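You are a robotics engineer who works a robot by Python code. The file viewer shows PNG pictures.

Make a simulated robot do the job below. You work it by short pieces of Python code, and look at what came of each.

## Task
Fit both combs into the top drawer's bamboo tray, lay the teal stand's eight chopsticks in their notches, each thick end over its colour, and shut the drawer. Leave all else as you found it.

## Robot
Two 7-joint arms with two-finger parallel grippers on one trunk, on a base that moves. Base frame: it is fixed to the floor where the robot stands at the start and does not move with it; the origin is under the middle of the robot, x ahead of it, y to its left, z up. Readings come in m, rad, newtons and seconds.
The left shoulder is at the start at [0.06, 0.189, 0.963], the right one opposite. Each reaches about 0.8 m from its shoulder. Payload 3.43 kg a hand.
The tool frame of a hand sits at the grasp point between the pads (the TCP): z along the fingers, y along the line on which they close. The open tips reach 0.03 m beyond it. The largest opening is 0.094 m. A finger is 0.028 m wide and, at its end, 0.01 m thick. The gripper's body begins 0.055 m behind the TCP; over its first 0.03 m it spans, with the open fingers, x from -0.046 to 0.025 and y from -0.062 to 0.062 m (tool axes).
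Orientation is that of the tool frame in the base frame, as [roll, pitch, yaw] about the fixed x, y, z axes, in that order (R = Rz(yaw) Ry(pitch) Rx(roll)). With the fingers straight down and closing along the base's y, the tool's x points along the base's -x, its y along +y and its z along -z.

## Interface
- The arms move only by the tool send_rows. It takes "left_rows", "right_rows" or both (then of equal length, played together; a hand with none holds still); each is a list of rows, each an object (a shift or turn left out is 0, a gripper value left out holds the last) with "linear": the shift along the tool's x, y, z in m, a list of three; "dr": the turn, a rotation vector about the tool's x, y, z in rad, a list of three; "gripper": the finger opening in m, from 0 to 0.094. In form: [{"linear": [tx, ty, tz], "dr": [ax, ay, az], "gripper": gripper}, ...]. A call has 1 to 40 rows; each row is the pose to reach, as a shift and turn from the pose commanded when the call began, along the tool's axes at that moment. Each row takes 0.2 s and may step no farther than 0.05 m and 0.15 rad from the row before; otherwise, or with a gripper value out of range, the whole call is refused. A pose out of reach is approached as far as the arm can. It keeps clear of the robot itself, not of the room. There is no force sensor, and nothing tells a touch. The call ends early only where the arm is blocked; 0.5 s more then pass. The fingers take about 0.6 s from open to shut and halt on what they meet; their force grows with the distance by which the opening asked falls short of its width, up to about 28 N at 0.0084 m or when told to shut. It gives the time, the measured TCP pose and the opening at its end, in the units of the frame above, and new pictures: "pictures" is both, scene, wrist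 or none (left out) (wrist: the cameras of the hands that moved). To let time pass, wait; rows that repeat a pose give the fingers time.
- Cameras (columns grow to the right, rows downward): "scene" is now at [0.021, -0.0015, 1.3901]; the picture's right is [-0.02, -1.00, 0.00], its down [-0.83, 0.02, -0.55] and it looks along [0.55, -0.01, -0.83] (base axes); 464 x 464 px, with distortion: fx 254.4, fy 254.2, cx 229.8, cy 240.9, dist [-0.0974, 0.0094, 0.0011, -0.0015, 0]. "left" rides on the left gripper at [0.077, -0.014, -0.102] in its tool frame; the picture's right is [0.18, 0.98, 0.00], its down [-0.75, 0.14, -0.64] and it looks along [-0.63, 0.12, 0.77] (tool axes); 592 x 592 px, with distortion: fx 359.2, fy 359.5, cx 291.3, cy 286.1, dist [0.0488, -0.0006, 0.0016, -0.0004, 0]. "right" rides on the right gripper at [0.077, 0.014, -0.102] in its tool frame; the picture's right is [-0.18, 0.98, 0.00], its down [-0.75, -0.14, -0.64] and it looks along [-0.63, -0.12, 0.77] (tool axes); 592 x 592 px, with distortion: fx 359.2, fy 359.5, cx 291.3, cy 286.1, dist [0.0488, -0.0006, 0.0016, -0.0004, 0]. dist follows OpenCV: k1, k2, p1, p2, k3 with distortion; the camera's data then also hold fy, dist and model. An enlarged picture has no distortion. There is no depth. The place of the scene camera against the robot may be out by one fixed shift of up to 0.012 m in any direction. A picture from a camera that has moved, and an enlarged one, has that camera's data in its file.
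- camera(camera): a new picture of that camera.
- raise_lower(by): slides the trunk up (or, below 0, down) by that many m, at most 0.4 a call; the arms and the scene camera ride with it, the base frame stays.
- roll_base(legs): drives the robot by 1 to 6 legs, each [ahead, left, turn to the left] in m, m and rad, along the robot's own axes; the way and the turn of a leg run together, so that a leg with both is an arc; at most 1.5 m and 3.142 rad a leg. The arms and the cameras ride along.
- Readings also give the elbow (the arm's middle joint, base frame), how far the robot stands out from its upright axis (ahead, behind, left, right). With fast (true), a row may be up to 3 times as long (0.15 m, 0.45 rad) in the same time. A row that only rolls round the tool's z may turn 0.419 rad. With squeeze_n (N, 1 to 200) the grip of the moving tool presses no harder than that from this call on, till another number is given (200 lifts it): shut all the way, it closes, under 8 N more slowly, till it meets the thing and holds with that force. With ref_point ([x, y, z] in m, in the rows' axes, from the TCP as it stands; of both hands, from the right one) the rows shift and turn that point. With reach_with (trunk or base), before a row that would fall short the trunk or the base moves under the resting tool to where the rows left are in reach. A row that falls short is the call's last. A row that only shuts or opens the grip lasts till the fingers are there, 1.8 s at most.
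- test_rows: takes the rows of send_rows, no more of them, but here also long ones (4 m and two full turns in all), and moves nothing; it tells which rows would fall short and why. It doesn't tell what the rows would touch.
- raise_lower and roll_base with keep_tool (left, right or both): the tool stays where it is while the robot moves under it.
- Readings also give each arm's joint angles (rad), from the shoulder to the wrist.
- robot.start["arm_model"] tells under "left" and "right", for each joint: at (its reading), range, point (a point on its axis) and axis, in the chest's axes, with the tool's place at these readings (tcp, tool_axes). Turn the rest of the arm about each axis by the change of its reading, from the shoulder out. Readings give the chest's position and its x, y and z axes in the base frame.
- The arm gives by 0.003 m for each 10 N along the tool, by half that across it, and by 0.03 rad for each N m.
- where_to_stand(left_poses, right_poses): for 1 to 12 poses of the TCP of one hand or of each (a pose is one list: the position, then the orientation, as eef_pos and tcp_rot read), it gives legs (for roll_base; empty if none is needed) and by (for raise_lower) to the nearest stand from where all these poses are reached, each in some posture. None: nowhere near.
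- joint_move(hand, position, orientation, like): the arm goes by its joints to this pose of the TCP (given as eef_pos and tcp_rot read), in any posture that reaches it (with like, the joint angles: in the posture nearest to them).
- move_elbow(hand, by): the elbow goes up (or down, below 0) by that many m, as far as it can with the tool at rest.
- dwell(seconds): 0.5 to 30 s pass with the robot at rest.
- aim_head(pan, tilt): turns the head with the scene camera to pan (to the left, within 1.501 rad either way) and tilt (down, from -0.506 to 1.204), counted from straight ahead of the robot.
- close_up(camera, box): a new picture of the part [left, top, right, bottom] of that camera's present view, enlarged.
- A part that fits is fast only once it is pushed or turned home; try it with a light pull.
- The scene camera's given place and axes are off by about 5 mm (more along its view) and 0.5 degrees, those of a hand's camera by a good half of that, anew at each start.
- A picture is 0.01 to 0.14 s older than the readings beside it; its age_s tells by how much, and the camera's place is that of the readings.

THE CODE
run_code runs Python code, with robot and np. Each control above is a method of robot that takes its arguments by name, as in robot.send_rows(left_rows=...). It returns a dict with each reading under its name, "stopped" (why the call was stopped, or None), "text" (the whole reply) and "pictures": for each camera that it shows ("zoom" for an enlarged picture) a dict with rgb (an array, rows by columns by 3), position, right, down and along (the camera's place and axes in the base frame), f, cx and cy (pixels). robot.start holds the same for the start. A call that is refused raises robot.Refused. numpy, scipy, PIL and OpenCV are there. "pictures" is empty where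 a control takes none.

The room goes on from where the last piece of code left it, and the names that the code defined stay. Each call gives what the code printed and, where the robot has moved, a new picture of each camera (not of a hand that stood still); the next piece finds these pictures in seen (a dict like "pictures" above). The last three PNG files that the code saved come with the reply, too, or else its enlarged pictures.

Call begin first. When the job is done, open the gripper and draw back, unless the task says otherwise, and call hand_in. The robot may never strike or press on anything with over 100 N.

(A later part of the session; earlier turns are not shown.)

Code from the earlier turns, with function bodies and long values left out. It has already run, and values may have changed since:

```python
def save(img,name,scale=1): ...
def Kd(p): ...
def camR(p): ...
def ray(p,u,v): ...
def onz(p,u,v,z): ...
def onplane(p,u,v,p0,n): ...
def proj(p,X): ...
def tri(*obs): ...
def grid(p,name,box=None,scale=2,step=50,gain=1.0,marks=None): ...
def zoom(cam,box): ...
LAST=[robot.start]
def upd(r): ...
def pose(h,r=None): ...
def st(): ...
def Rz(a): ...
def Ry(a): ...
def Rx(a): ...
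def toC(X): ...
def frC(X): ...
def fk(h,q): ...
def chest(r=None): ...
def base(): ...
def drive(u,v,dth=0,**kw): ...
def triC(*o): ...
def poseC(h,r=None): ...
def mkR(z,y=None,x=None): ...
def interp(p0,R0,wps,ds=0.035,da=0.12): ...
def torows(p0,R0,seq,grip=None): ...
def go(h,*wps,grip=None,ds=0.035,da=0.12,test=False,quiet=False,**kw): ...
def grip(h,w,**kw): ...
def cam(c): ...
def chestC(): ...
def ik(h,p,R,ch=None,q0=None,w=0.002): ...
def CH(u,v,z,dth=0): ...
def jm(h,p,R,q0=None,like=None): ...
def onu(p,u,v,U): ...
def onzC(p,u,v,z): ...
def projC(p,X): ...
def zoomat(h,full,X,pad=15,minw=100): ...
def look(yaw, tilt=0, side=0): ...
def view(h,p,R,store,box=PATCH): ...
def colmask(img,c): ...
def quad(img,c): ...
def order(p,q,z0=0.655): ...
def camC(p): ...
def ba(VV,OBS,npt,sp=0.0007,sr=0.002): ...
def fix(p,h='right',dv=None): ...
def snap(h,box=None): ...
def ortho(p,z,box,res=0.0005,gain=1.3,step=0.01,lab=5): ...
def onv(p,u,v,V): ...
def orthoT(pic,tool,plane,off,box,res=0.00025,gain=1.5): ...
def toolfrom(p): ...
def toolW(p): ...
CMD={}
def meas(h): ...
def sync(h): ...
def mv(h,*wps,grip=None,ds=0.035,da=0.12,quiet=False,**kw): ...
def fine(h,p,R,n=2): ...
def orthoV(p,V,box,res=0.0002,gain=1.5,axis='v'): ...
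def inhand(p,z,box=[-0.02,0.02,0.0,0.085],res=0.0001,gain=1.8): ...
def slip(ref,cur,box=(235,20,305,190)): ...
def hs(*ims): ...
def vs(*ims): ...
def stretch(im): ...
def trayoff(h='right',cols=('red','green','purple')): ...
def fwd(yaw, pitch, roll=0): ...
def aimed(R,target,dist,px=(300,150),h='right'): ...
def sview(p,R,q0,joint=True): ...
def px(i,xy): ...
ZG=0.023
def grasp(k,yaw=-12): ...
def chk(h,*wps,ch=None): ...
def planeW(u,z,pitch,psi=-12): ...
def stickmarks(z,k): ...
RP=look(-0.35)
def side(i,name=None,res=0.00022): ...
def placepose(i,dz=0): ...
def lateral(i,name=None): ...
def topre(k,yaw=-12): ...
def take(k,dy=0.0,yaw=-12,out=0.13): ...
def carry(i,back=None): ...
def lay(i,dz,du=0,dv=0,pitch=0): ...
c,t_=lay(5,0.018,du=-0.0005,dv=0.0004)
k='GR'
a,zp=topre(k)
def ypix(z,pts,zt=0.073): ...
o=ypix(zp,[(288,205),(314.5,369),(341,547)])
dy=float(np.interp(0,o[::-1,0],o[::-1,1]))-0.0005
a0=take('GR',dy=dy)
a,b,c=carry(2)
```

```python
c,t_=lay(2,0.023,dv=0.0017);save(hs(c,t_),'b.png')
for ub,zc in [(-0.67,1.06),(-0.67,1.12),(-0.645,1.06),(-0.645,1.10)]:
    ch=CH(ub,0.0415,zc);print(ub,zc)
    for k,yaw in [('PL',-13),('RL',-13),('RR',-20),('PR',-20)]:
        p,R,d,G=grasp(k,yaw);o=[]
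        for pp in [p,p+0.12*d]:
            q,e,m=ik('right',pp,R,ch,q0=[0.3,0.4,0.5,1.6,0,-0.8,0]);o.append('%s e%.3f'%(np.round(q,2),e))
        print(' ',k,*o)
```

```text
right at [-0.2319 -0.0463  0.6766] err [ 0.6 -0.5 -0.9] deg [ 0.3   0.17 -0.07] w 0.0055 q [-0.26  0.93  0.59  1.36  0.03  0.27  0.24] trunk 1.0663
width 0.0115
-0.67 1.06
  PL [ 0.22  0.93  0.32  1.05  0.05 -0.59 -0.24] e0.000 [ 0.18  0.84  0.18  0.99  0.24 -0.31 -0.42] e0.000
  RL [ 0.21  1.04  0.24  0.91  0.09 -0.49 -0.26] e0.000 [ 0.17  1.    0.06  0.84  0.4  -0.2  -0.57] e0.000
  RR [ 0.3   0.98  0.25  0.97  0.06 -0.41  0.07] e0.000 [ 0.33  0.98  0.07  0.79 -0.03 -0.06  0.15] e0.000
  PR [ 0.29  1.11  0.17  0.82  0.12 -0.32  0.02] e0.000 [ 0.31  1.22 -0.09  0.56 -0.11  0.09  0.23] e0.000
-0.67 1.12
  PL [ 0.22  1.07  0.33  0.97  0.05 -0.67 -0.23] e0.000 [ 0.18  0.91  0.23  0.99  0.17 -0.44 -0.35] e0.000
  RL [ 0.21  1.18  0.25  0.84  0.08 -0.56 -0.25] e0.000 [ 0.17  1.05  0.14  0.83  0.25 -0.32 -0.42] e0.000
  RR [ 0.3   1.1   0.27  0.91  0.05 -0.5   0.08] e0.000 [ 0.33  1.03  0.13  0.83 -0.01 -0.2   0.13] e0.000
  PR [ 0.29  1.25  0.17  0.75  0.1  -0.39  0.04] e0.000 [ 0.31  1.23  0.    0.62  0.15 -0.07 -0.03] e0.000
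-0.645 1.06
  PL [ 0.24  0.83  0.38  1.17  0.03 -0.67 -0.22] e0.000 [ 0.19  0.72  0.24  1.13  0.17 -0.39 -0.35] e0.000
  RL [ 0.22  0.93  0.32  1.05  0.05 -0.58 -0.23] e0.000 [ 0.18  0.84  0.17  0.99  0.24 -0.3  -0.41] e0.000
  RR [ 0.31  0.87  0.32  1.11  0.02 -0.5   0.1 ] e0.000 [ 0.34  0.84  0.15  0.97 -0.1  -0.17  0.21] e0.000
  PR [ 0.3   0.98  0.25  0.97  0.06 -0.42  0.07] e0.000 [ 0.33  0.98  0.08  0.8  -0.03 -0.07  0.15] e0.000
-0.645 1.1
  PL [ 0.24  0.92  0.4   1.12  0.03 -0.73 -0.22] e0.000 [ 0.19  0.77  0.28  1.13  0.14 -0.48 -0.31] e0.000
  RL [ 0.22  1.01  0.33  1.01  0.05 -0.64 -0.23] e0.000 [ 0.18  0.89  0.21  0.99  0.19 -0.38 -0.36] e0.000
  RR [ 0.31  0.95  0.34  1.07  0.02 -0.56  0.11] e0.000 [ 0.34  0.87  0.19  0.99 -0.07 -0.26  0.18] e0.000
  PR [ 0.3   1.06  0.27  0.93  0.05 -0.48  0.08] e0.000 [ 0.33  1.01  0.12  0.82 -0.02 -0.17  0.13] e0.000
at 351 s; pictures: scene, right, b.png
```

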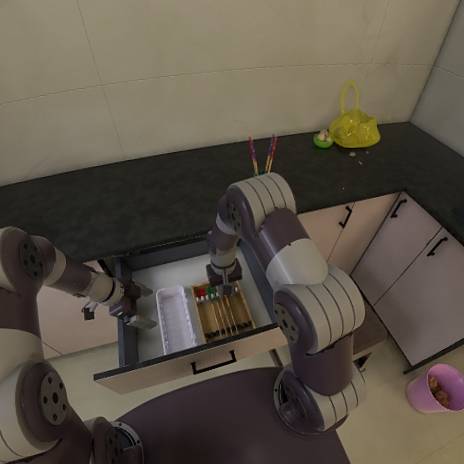

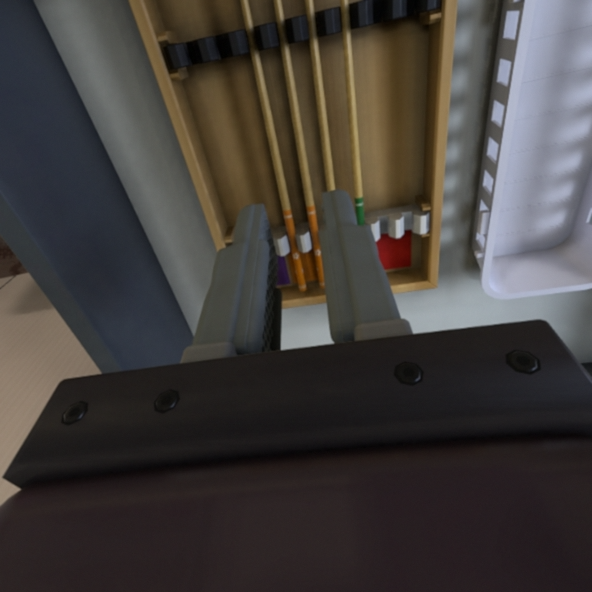

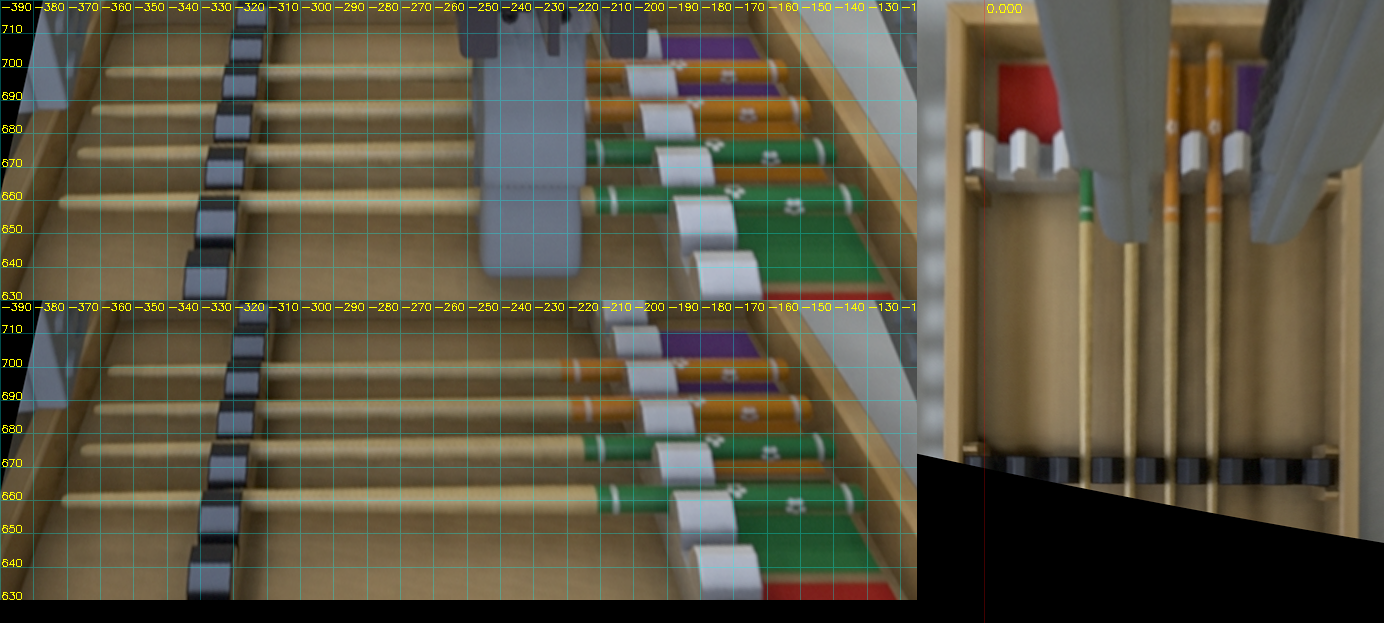

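```python
k='PL';a,zp=topre(k,-13)
f=snap('right');zz=snap('right',[100,0,450,350])
grid(zz,'b.png',scale=1.6,gain=1.2,marks=np.vstack([stickmarks(zz,kk)[[3,6]] for kk in ['PL','RL','RR','PR']]))
save(a,'a.png')
```

```text
max step 0.15 err 0.0001 margin 0.29 [ 0.21  0.79  0.31  1.37  0.05 -0.77 -0.23]
fine err [-0.2 -0.5 -0.6] [-0.18 -0.09  0.1 ]
at 359 s; pictures: scene, right, b.png, a.png
```

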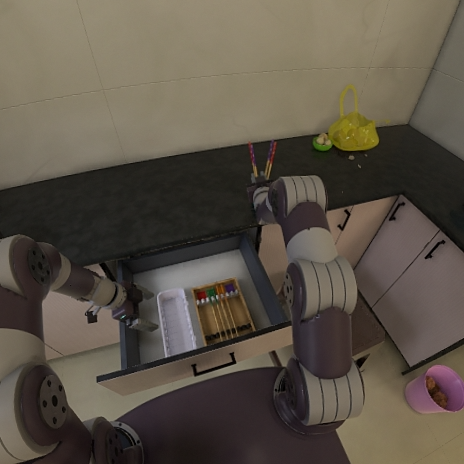

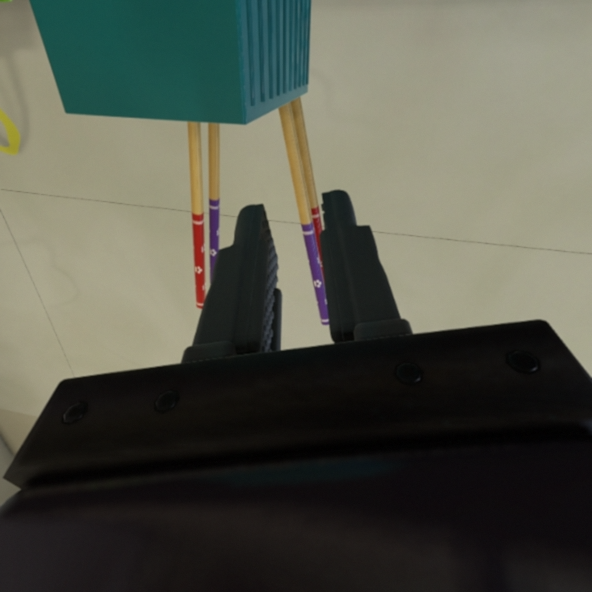

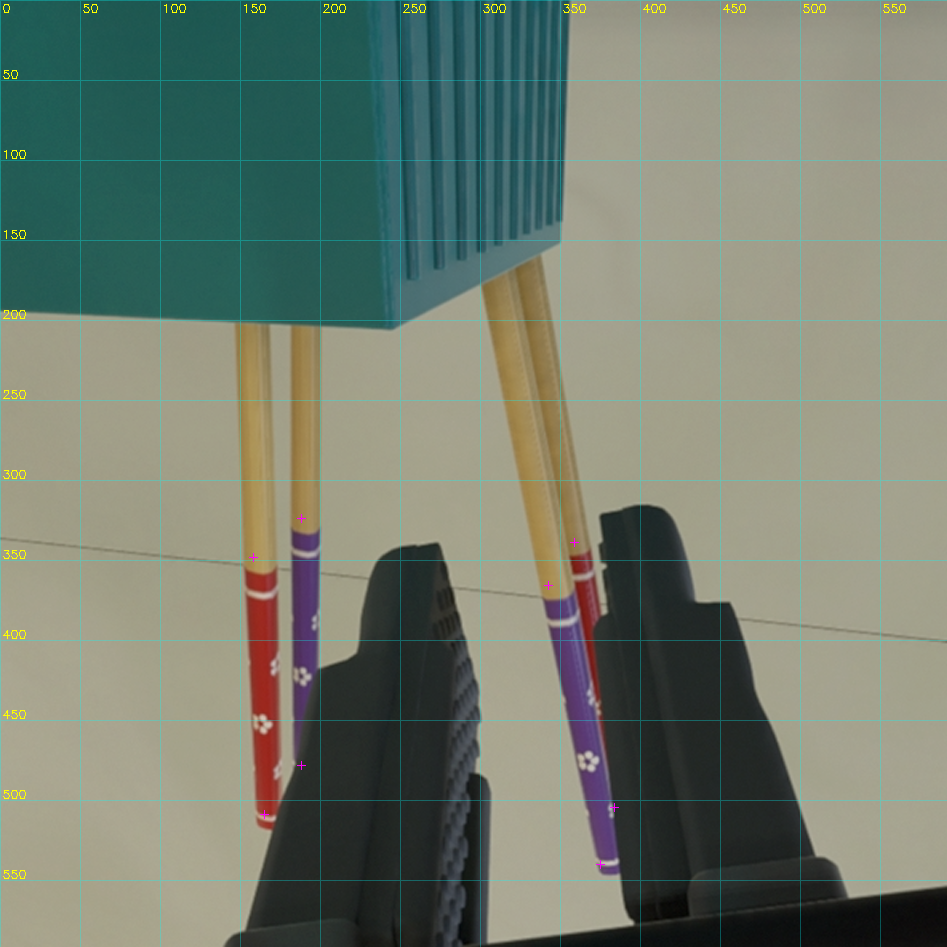

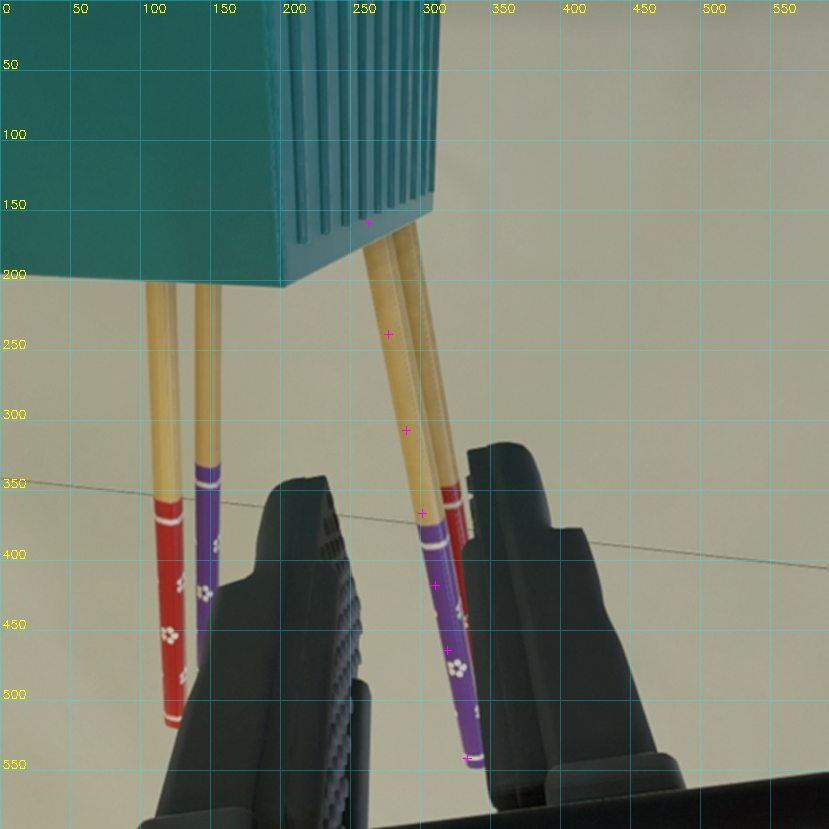

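```python
def dyof(z,pts):
    o=ypix(z,pts);dy=float(np.interp(0,o[::-1,0],o[::-1,1]))-0.0005;print('dy',round(dy,4));return dy
dy=dyof(zp,[(270,172),(307.5,374),(339,548)])
a0=take('PL',dy=dy,yaw=-13,out=0.125)
a,b,c=carry(6,back=[-0.10,0.03,0.005])
save(vs(a,c,hs(b,a0)),'a.png')
```

```text
[[  36.5    1.7   73. ]
 [ -23.4    1.8   73. ]
 [-103.8    1.6   73. ]]
dy 0.0012
right at [ 0.0857 -0.3122  0.9918] err [-1.6 -0.4 -0.8] deg [-0.11 -0.1   0.11] w 0.0217 q [ 0.22  1.04  0.17  1.17  0.05 -0.67 -0.23] trunk 1.0845
width 0.0053
right at [ 0.1075 -0.2917  1.1133] err [-0.9  1.3 -0.7] deg [-0.14 -0.06  0.16] w 0.0053 q [ 0.17  0.91  0.05  1.12  0.2  -0.39 -0.38] trunk 1.0844
max step 0.15 err 0.0001 margin 0.37 [-0.07  0.98  0.33  1.64 -0.    0.19  0.08]
fine err [-0.3 -0.3 -0.3] [-0.01 -0.16 -0.16]
w 0.0053
tool [-0.2329 -0.1235  0.6999] yaw -0.5
at 374 s; pictures: scene, right, a.png
```

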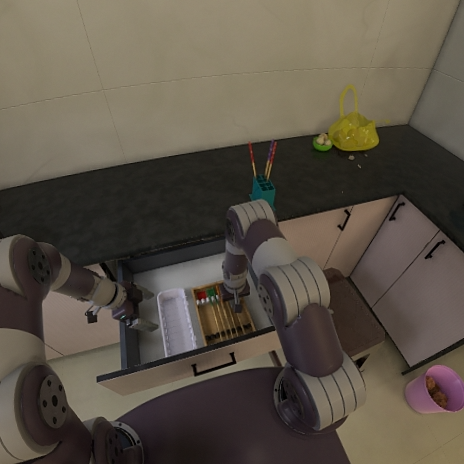

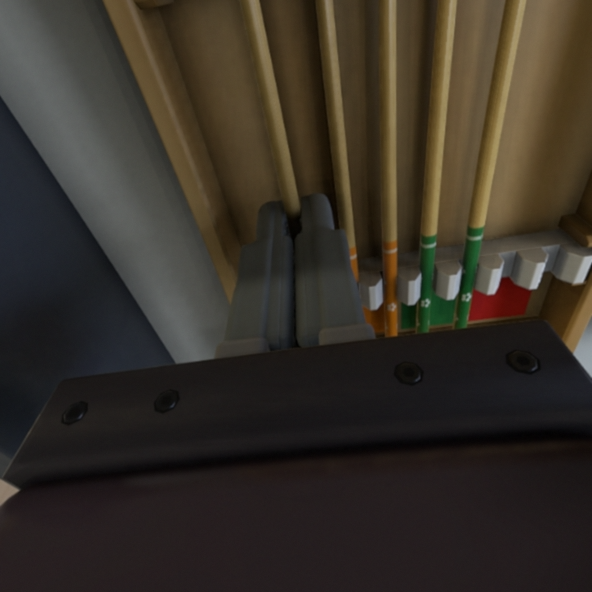

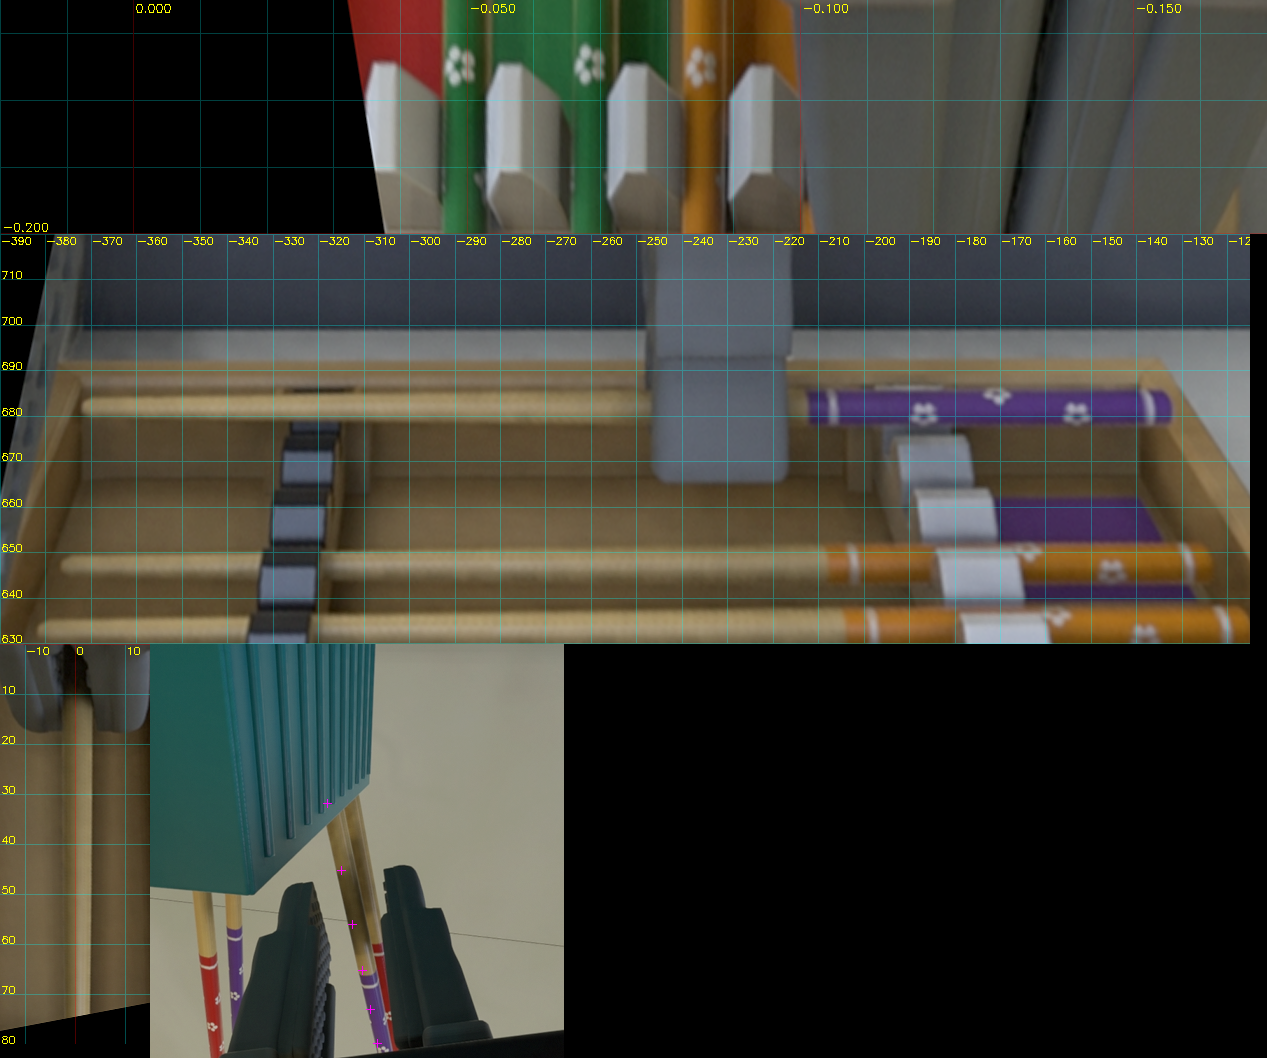

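```python
def lay(i,dz,du=0,dv=0,pitch=0,op=0.0097):
    p0_,R0_=CMD['right'];p1=p0_+[du,dv,0];R1_=Ry(np.radians(pitch))@R0_
    mv('right',(p1-[0,0,0.003],R1_),(p1-[0,0,dz],R1_),ds=0.003)
    c1,_=side(i,res=0.0003)
    grip('right',op);upd(robot.dwell(seconds=0.5));print(LAST[0]['right_gripper_width'])
    mv('right',(p1+[0,0,0.005],R1_),ds=0.005,quiet=True)
    mv('right',([-0.255,-0.085,0.82],look(0,5)),grip=0.022,quiet=True)
    c3,_=side(i,res=0.0003);f=snap('right')
    return vs(c1,c3),ortho(f,0.657,[-0.39,-0.11,-0.18,0.03],res=0.00045,step=1)
def trunk(zc):
    dz=zc-chestC()[0][2]
    if abs(dz)>0.012:
        upd(robot.raise_lower(by=float(dz),keep_tool='both'));upd(robot.dwell(seconds=0.5));CMD.clear();sync('right');print('trunk',chestC()[0],poseC('left')[0])
def toW1():
    mv('right',planeW(-0.22,0.90,90),planeW(-0.12,1.06,0),grip=0.022,quiet=True)
c,t_=lay(6,0.0205,du=0.0005);save(hs(c,t_),'b.png')
toW1();trunk(1.12)
k='RR';a,zp=topre(k,-20);save(a,'a.png')
```

```text
right at [-0.2333 -0.1257  0.6796] err [-1.  -1.8 -0.1] deg [0.03 0.06 0.03] w 0.0053 q [-0.07  1.05  0.4   1.53 -0.    0.16  0.07] trunk 1.0844
width 0.0095
0.0095
trunk [-0.6695  0.0398  1.1153] [-0.2645  0.1531  0.8591]
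max step 0.12 err 0.0 margin 0.72 [ 0.29  0.9   0.3   1.26  0.05 -0.68  0.09]
fine err [-0.3 -0.8  0.1] [-0.15  0.02 -0.  ]
at 390 s; pictures: scene, right, b.png, a.png
```

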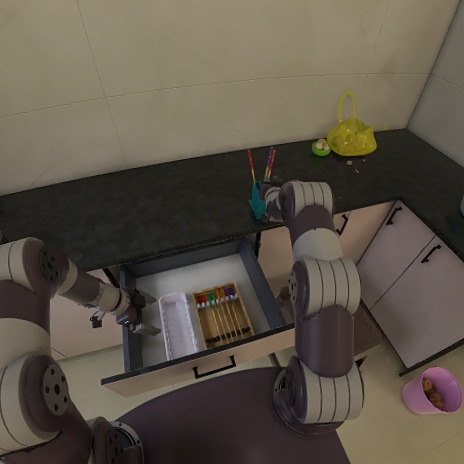

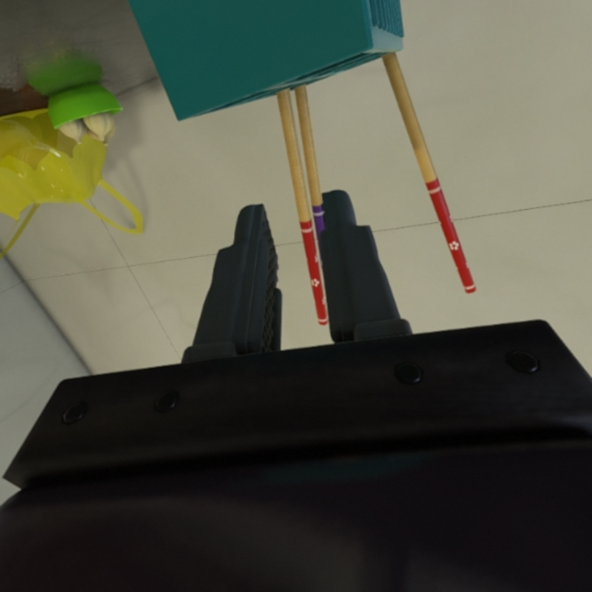

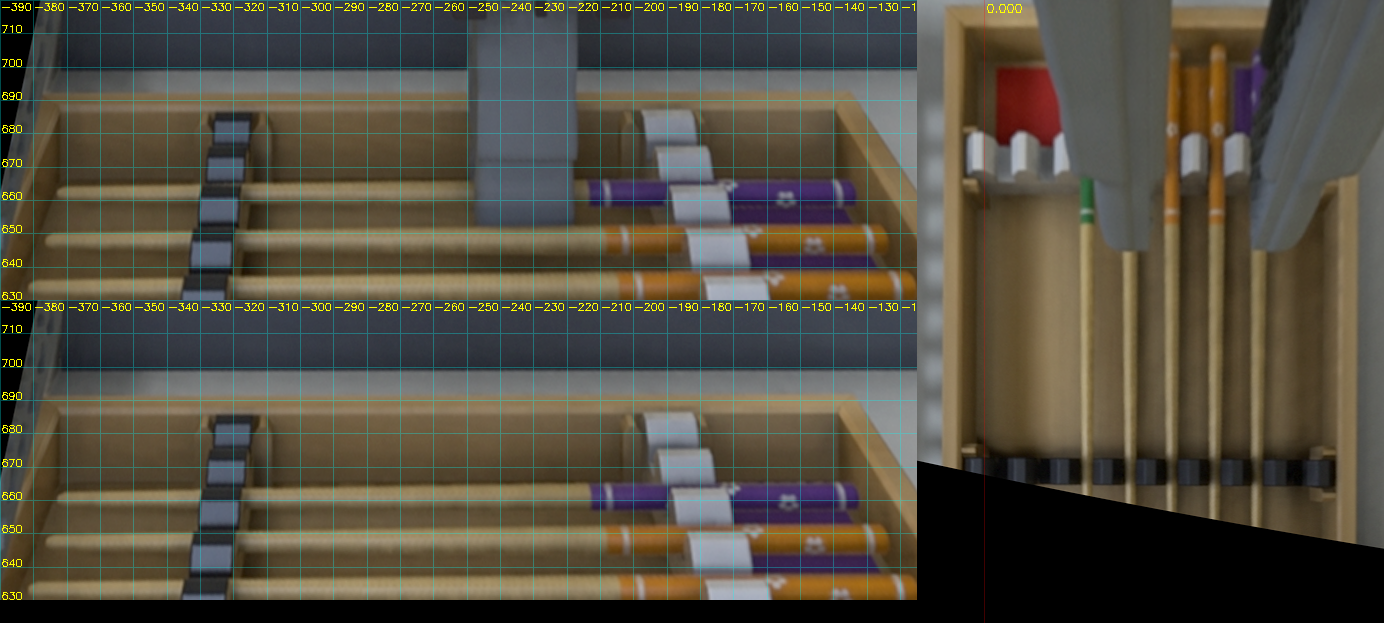

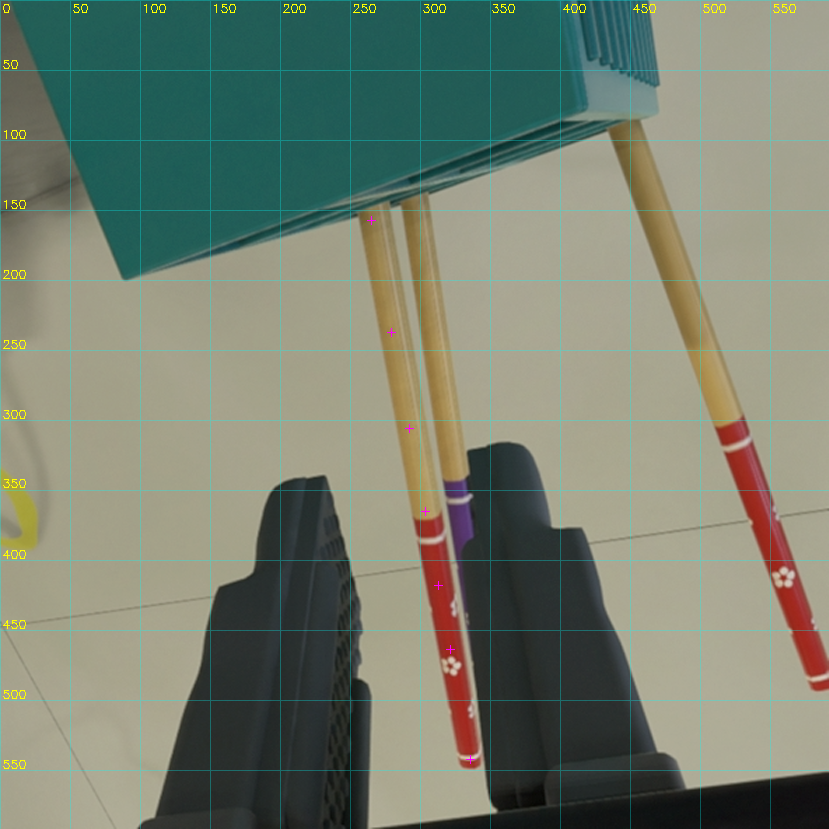

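```python
def carry(i,back=None,zc=1.04):
    pc,R=CMD['right']
    wps=[(pc+back,R),planeW(-0.12,1.08,0)]
    mx,me=chk('right',*wps);assert mx<0.6 and me<0.003
    mv('right',*wps,ds=0.03,da=0.1,quiet=True)
    trunk(zc)
    wps=[planeW(-0.22,0.90,90),(placepose(i,0.07),RP),(placepose(i,0.035),RP)]
    mx,me=chk('right',*wps);assert mx<0.6 and me<0.003
    mv('right',*wps,ds=0.03,da=0.1,quiet=True)
    mv('right',(placepose(i,0.02),RP),ds=0.008,quiet=True)
    fine('right',placepose(i,0.02),RP);print('w',LAST[0]['right_gripper_width'])
    a,b=lateral(i);c,_=side(i)
    return a,b,c
dy=dyof(zp,[(266,150),(305,370),(336,548)])
a0=take('RR',dy=dy,yaw=-20,out=0.125)
a,b,c=carry(1,back=[-0.10,0.03,0.012])
save(vs(a,c,hs(b,a0)),'a.png')
```

```text
[[  41.7    1.7   73. ]
 [ -21.8    1.2   73. ]
 [-103.6    0.4   73. ]]
dy 0.0009
right at [ 0.0877 -0.3666  0.9945] err [ 0.8  0.3 -0.8] deg [-0.21  0.01  0.03] w 0.0215 q [ 0.29  1.11  0.19  0.99  0.05 -0.51  0.08] trunk 1.1161
width 0.0055
right at [ 0.1057 -0.3886  1.1159] err [-0.9 -0.1 -0.5] deg [0.03 0.25 0.02] w 0.0055 q [ 0.32  1.02  0.06  0.9  -0.   -0.2   0.12] trunk 1.1161
max step 0.17 err 0.0001 margin 0.59 [ 0.21  0.31  0.63  1.95  0.   -1.32 -0.  ]
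trunk [-0.6699  0.0406  1.0455] [-0.2652  0.1522  0.8599]
max step 0.14 err 0.0002 margin 0.27 [-0.31  0.92  0.26  1.67 -0.    0.29  0.31]
fine err [-0.3  0.4 -0.3] [-0.14 -0.1   0.14]
w 0.0058
tool [-0.2325 -0.0284  0.7004] yaw -0.22
at 409 s; pictures: scene, right, a.png
```

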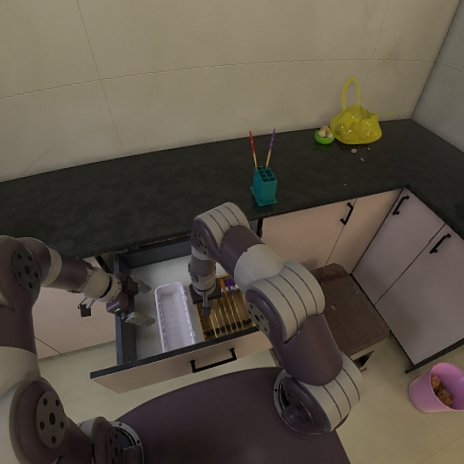

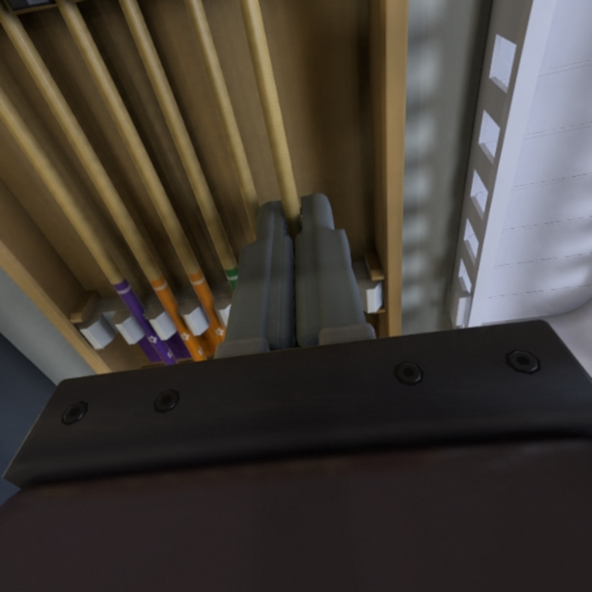

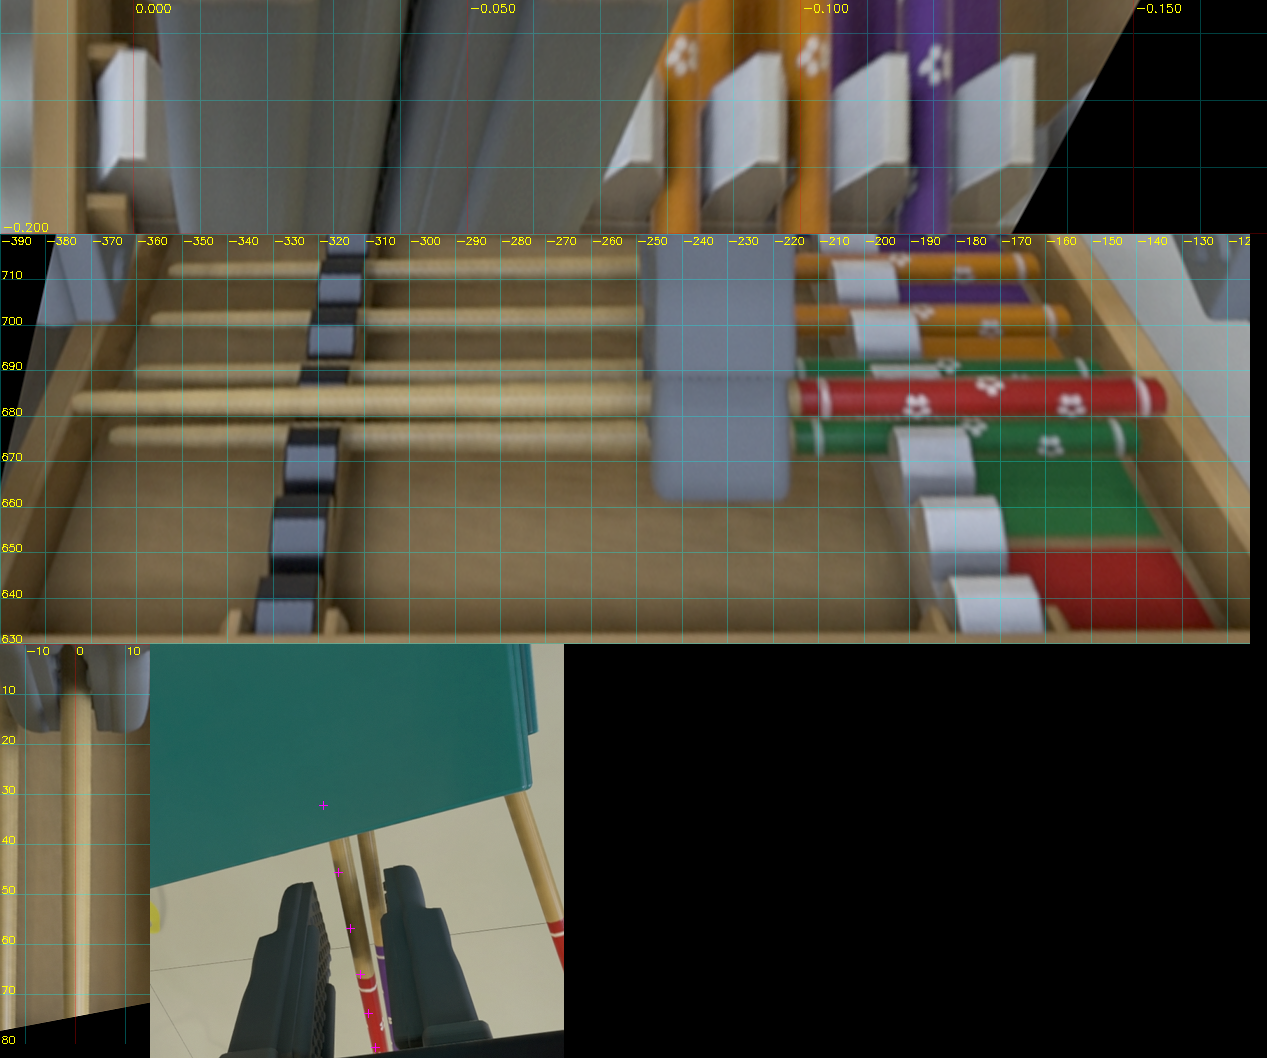

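```python
c,t_=lay(1,0.022,du=0.002,op=0.010);save(hs(c,t_),'b.png')
toW1();trunk(1.12)
k='RL';a,zp=topre(k,-13);save(a,'a.png')
```

```text
right at [-0.2298 -0.0284  0.677 ] err [ 0.7  0.1 -1.5] deg [-0.12 -0.09  0.08] w 0.0058 q [-0.31  0.93  0.48  1.46 -0.01  0.28  0.32] trunk 1.0453
width 0.0104
0.0104
trunk [-0.67    0.0399  1.0903] [-0.2657  0.152   0.8592]
max step 0.1 err 0.0 margin 0.63 [ 0.2   0.88  0.38  1.16  0.07 -0.7  -0.24]
fine err [-0.5 -0.3 -1.6] [ 0.34  0.17 -0.07]
at 427 s; pictures: scene, right, b.png, a.png
```

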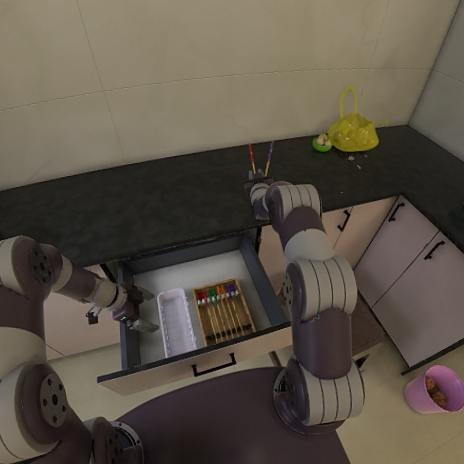

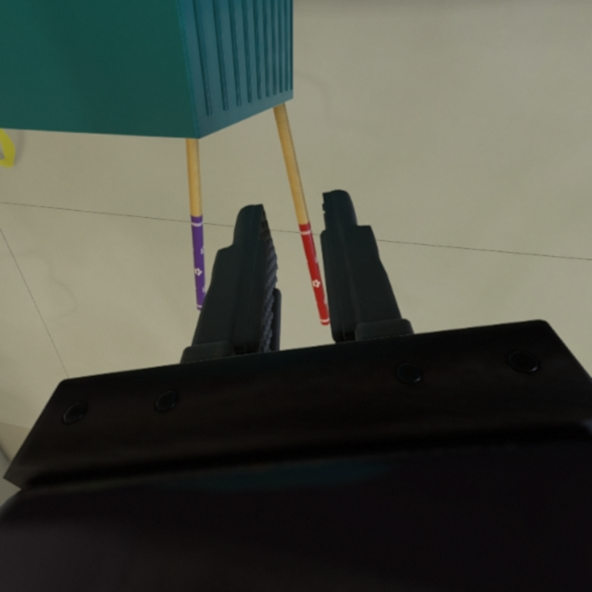

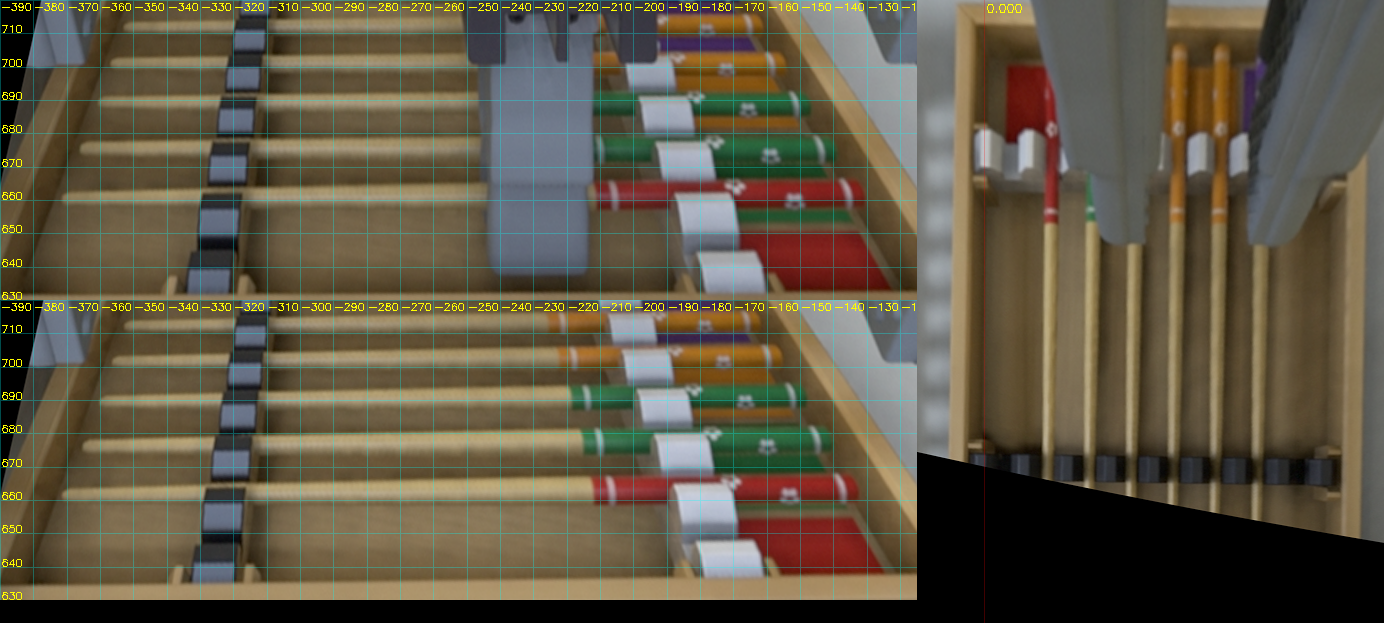

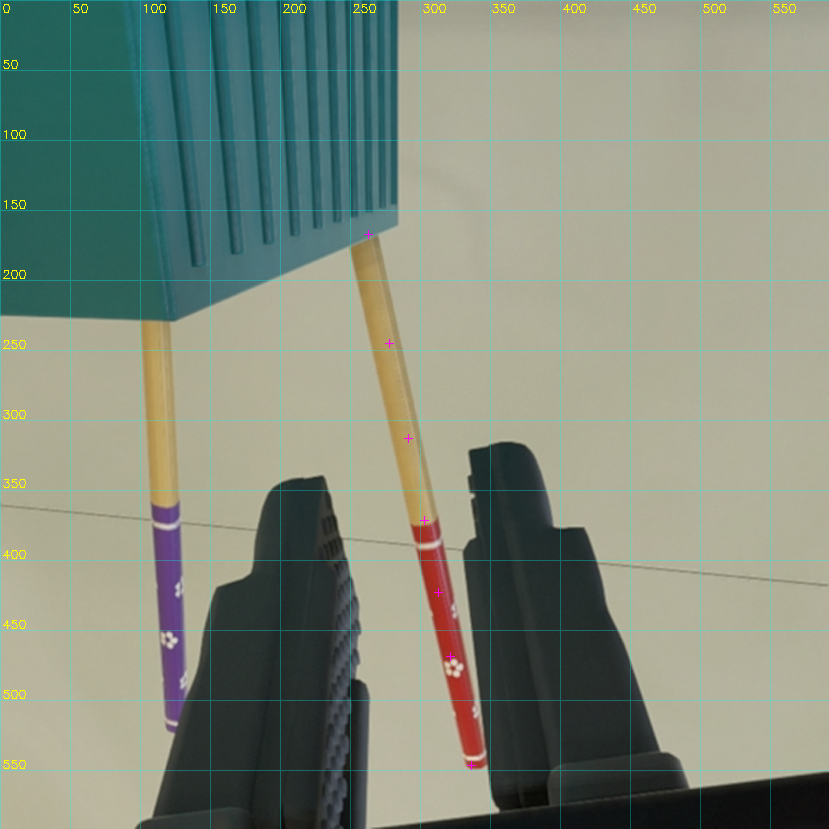

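```python
dy=dyof(zp,[(260,172),(303.5,374),(340,548)])
a0=take('RL',dy=dy,yaw=-13,out=0.122)
a,b,c=carry(0,back=[-0.10,0.03,0.012])
save(vs(a,c,hs(b,a0)),'a.png')
```

```text
[[  37.    -0.8   73. ]
 [ -23.1    0.5   73. ]
 [-103.9    2.    73. ]]
dy -0.0005
right at [ 0.1114 -0.3132  0.9915] err [ 0.  -0.1 -1.1] deg [ 0.36  0.25 -0.07] w 0.0224 q [ 0.21  1.08  0.27  0.89  0.08 -0.53 -0.25] trunk 1.0887
width 0.0055
right at [ 0.1317 -0.2977  1.1101] err [-0.9 -1.4 -1.2] deg [ 0.16 -0.05 -0.02] w 0.0054 q [ 0.18  0.99  0.13  0.85  0.29 -0.27 -0.45] trunk 1.0886
max step 0.14 err 0.0002 margin 0.49 [ 0.21  0.18  0.68  1.93  0.   -1.22 -0.  ]
trunk [-0.6705  0.041   1.0462] [-0.2657  0.1537  0.8584]
max step 0.14 err 0.0002 margin 0.27 [-0.35  0.94  0.24  1.64 -0.    0.31  0.36]
fine err [ 0.2 -0.7 -0.2] [-0.51 -0.11  0.08]
w 0.0054
tool [-0.2319 -0.0103  0.7004] yaw -0.24
at 445 s; pictures: scene, right, a.png
```

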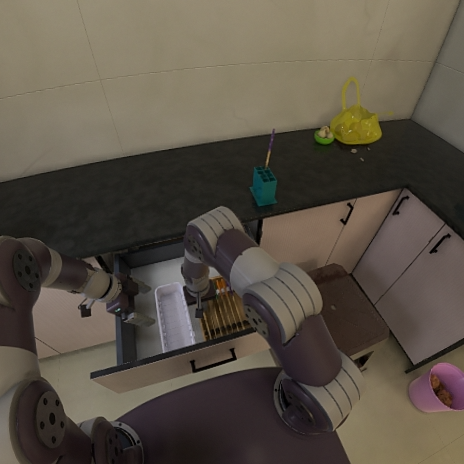

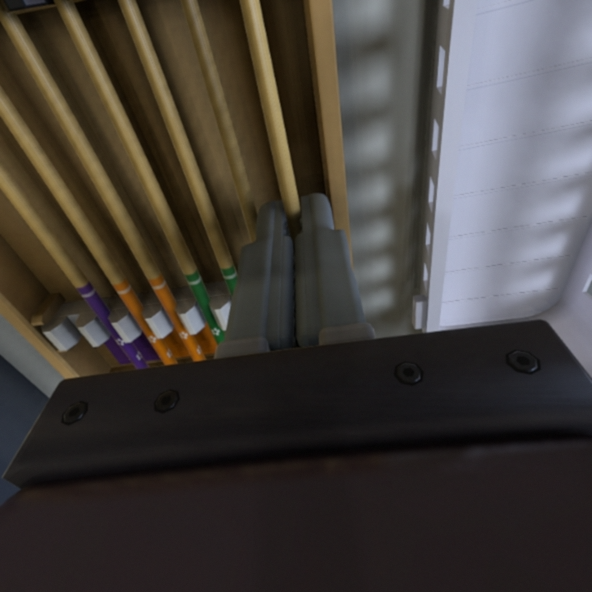

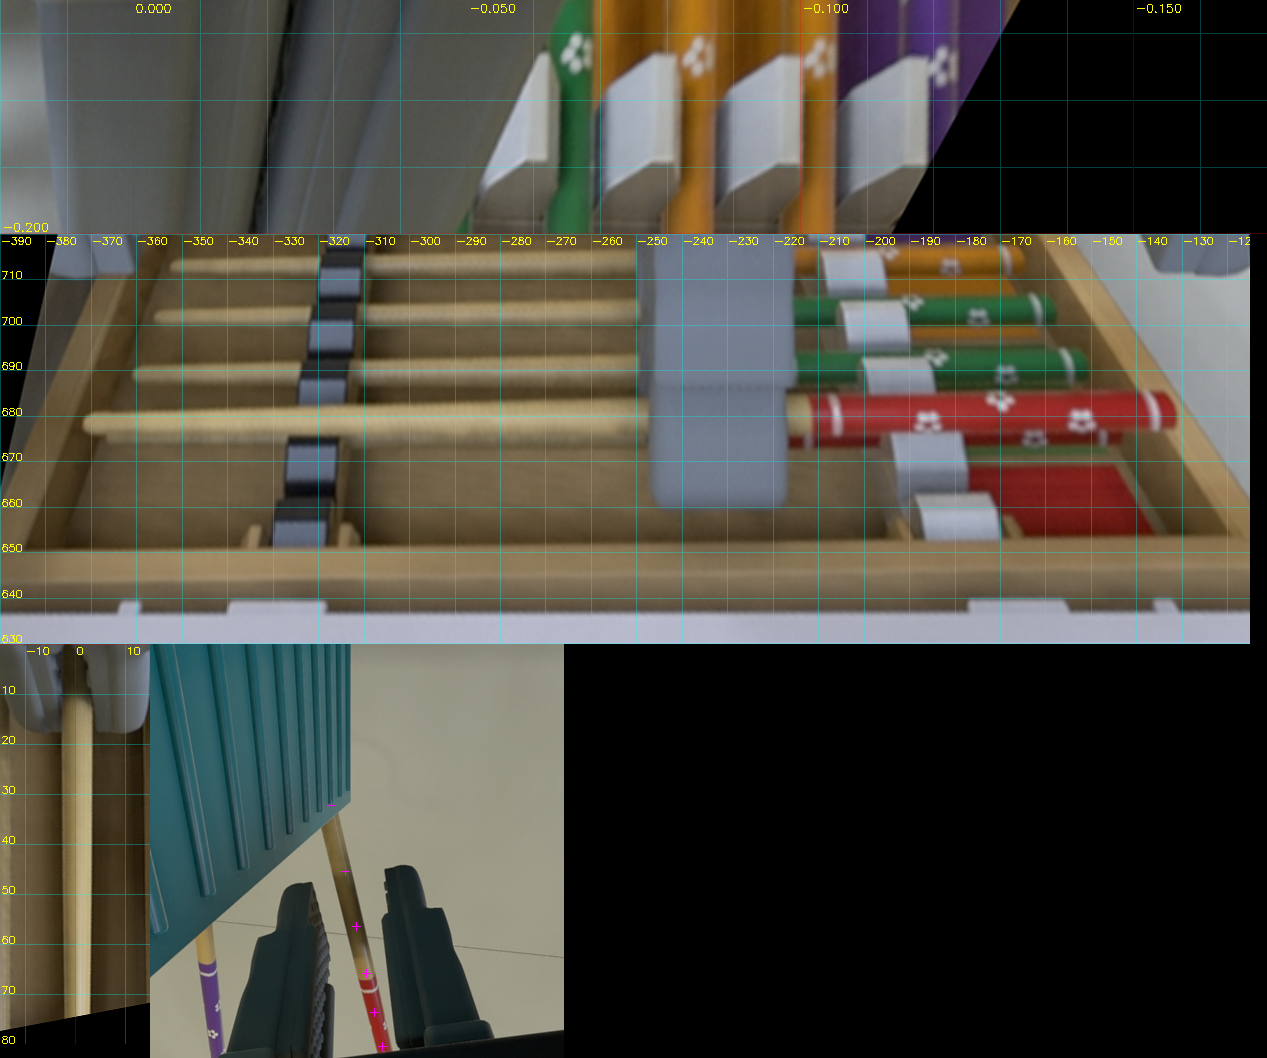

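```python
mv('right',(placepose(0,0.10),RP),ds=0.02,quiet=True)
mv('right',([-0.262,0.0,0.82],look(0,3)))
f=snap('right');z=zoomat('right',f,[[-0.12,0.02,0.66],[-0.12,-0.17,0.66],[-0.33,0.02,0.66],[-0.33,-0.17,0.66]],pad=3)
save(ortho(z,0.665,[-0.35,-0.11,-0.18,0.03],res=0.0002),'a.png')
```

```text
right at [-0.2609  0.0016  0.8195] err [ 1.1  1.6 -0.5] deg [-0.31 -0.17 -0.21] w 0.0054 q [-0.4   0.52  0.44  1.68  0.03  0.55  0.38] trunk 1.0445
at 448 s; pictures: scene, right, a.png
```

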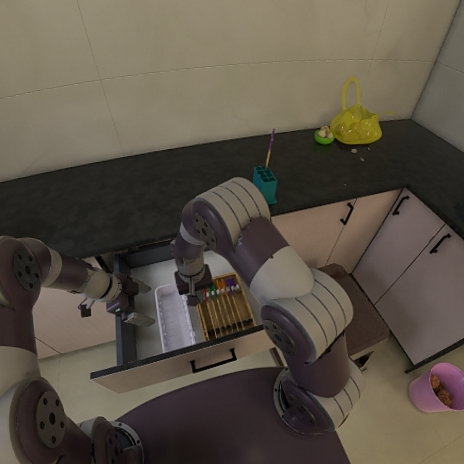

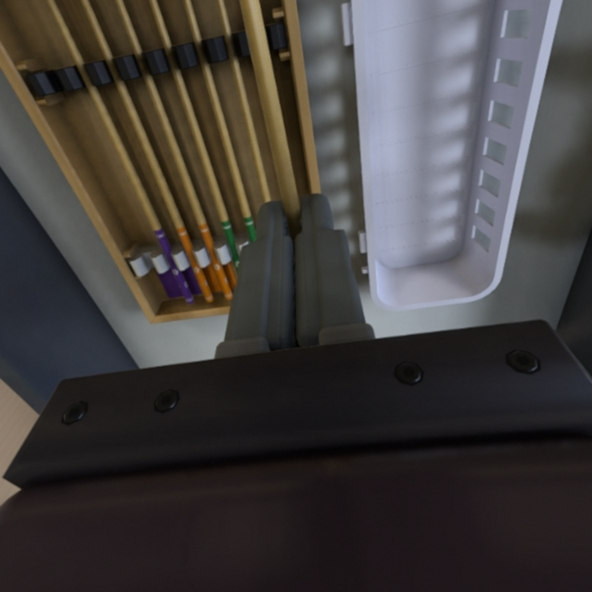

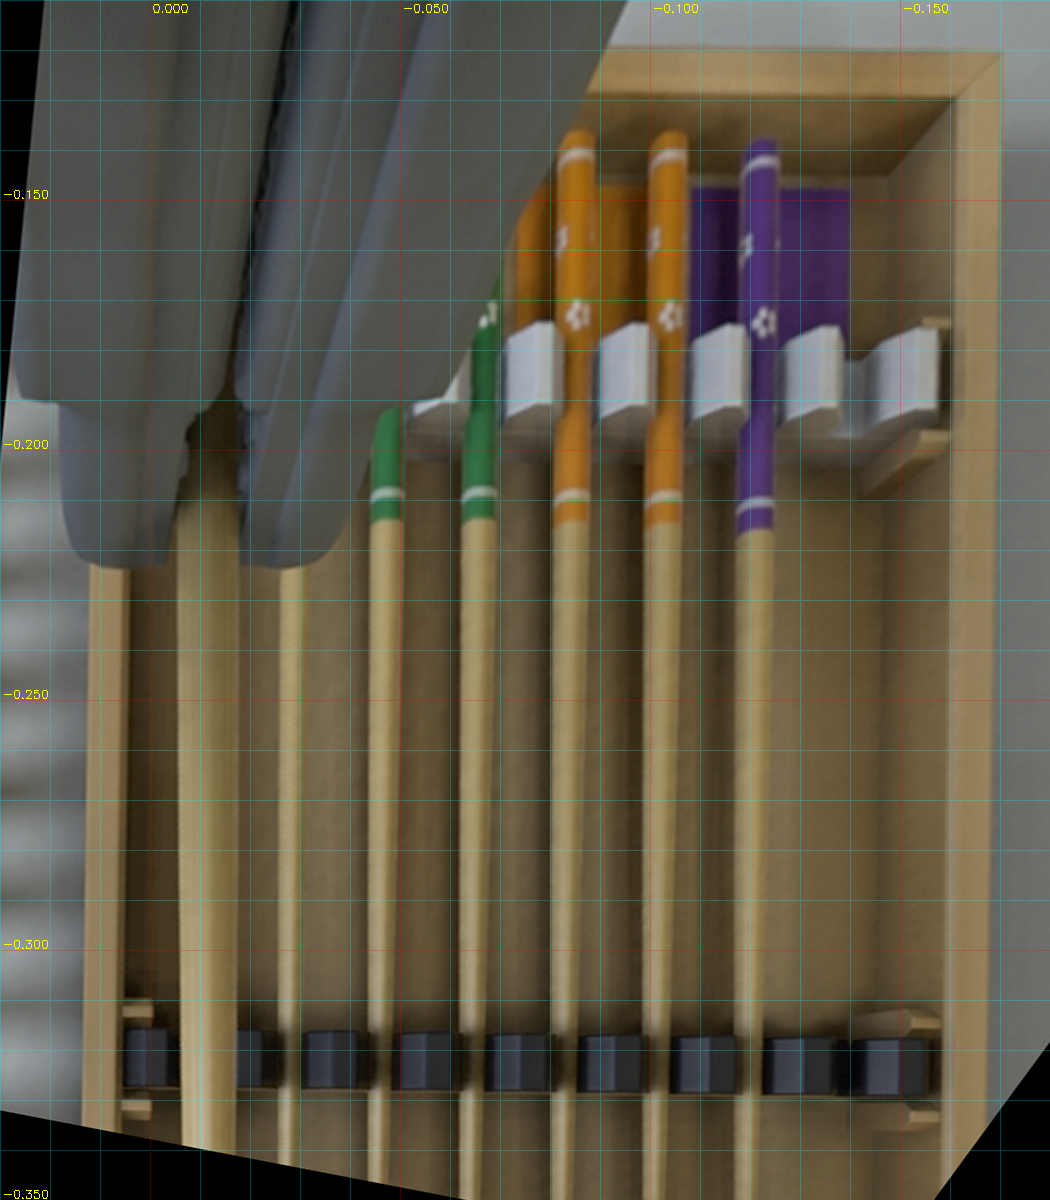

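```python
NV=[-0.0095-0.019*i-0.0021 for i in range(8)];RP=look(-1.2)
def placepose(i,dz=0): return np.array([-0.2325,NV[i]-0.0004,0.6575+ZG+dz])
mv('right',(placepose(0,0.06),RP),ds=0.025,quiet=True)
mv('right',(placepose(0,0.02),RP),ds=0.01,quiet=True)
fine('right',placepose(0,0.02),RP)
a,b=lateral(0);c,_=side(0)
z=snap('right',[110,0,500,390]);d_=ortho(z,0.665,[-0.31,-0.22,-0.08,0.03],res=0.0002)
save(vs(a,c,hs(b,d_)),'a.png')
```

```text
fine err [-0.6 -0.5 -0.5] [0.26 0.26 0.4 ]
tool [-0.2328 -0.0124  0.7001] yaw -0.78
at 451 s; pictures: scene, right, a.png
```

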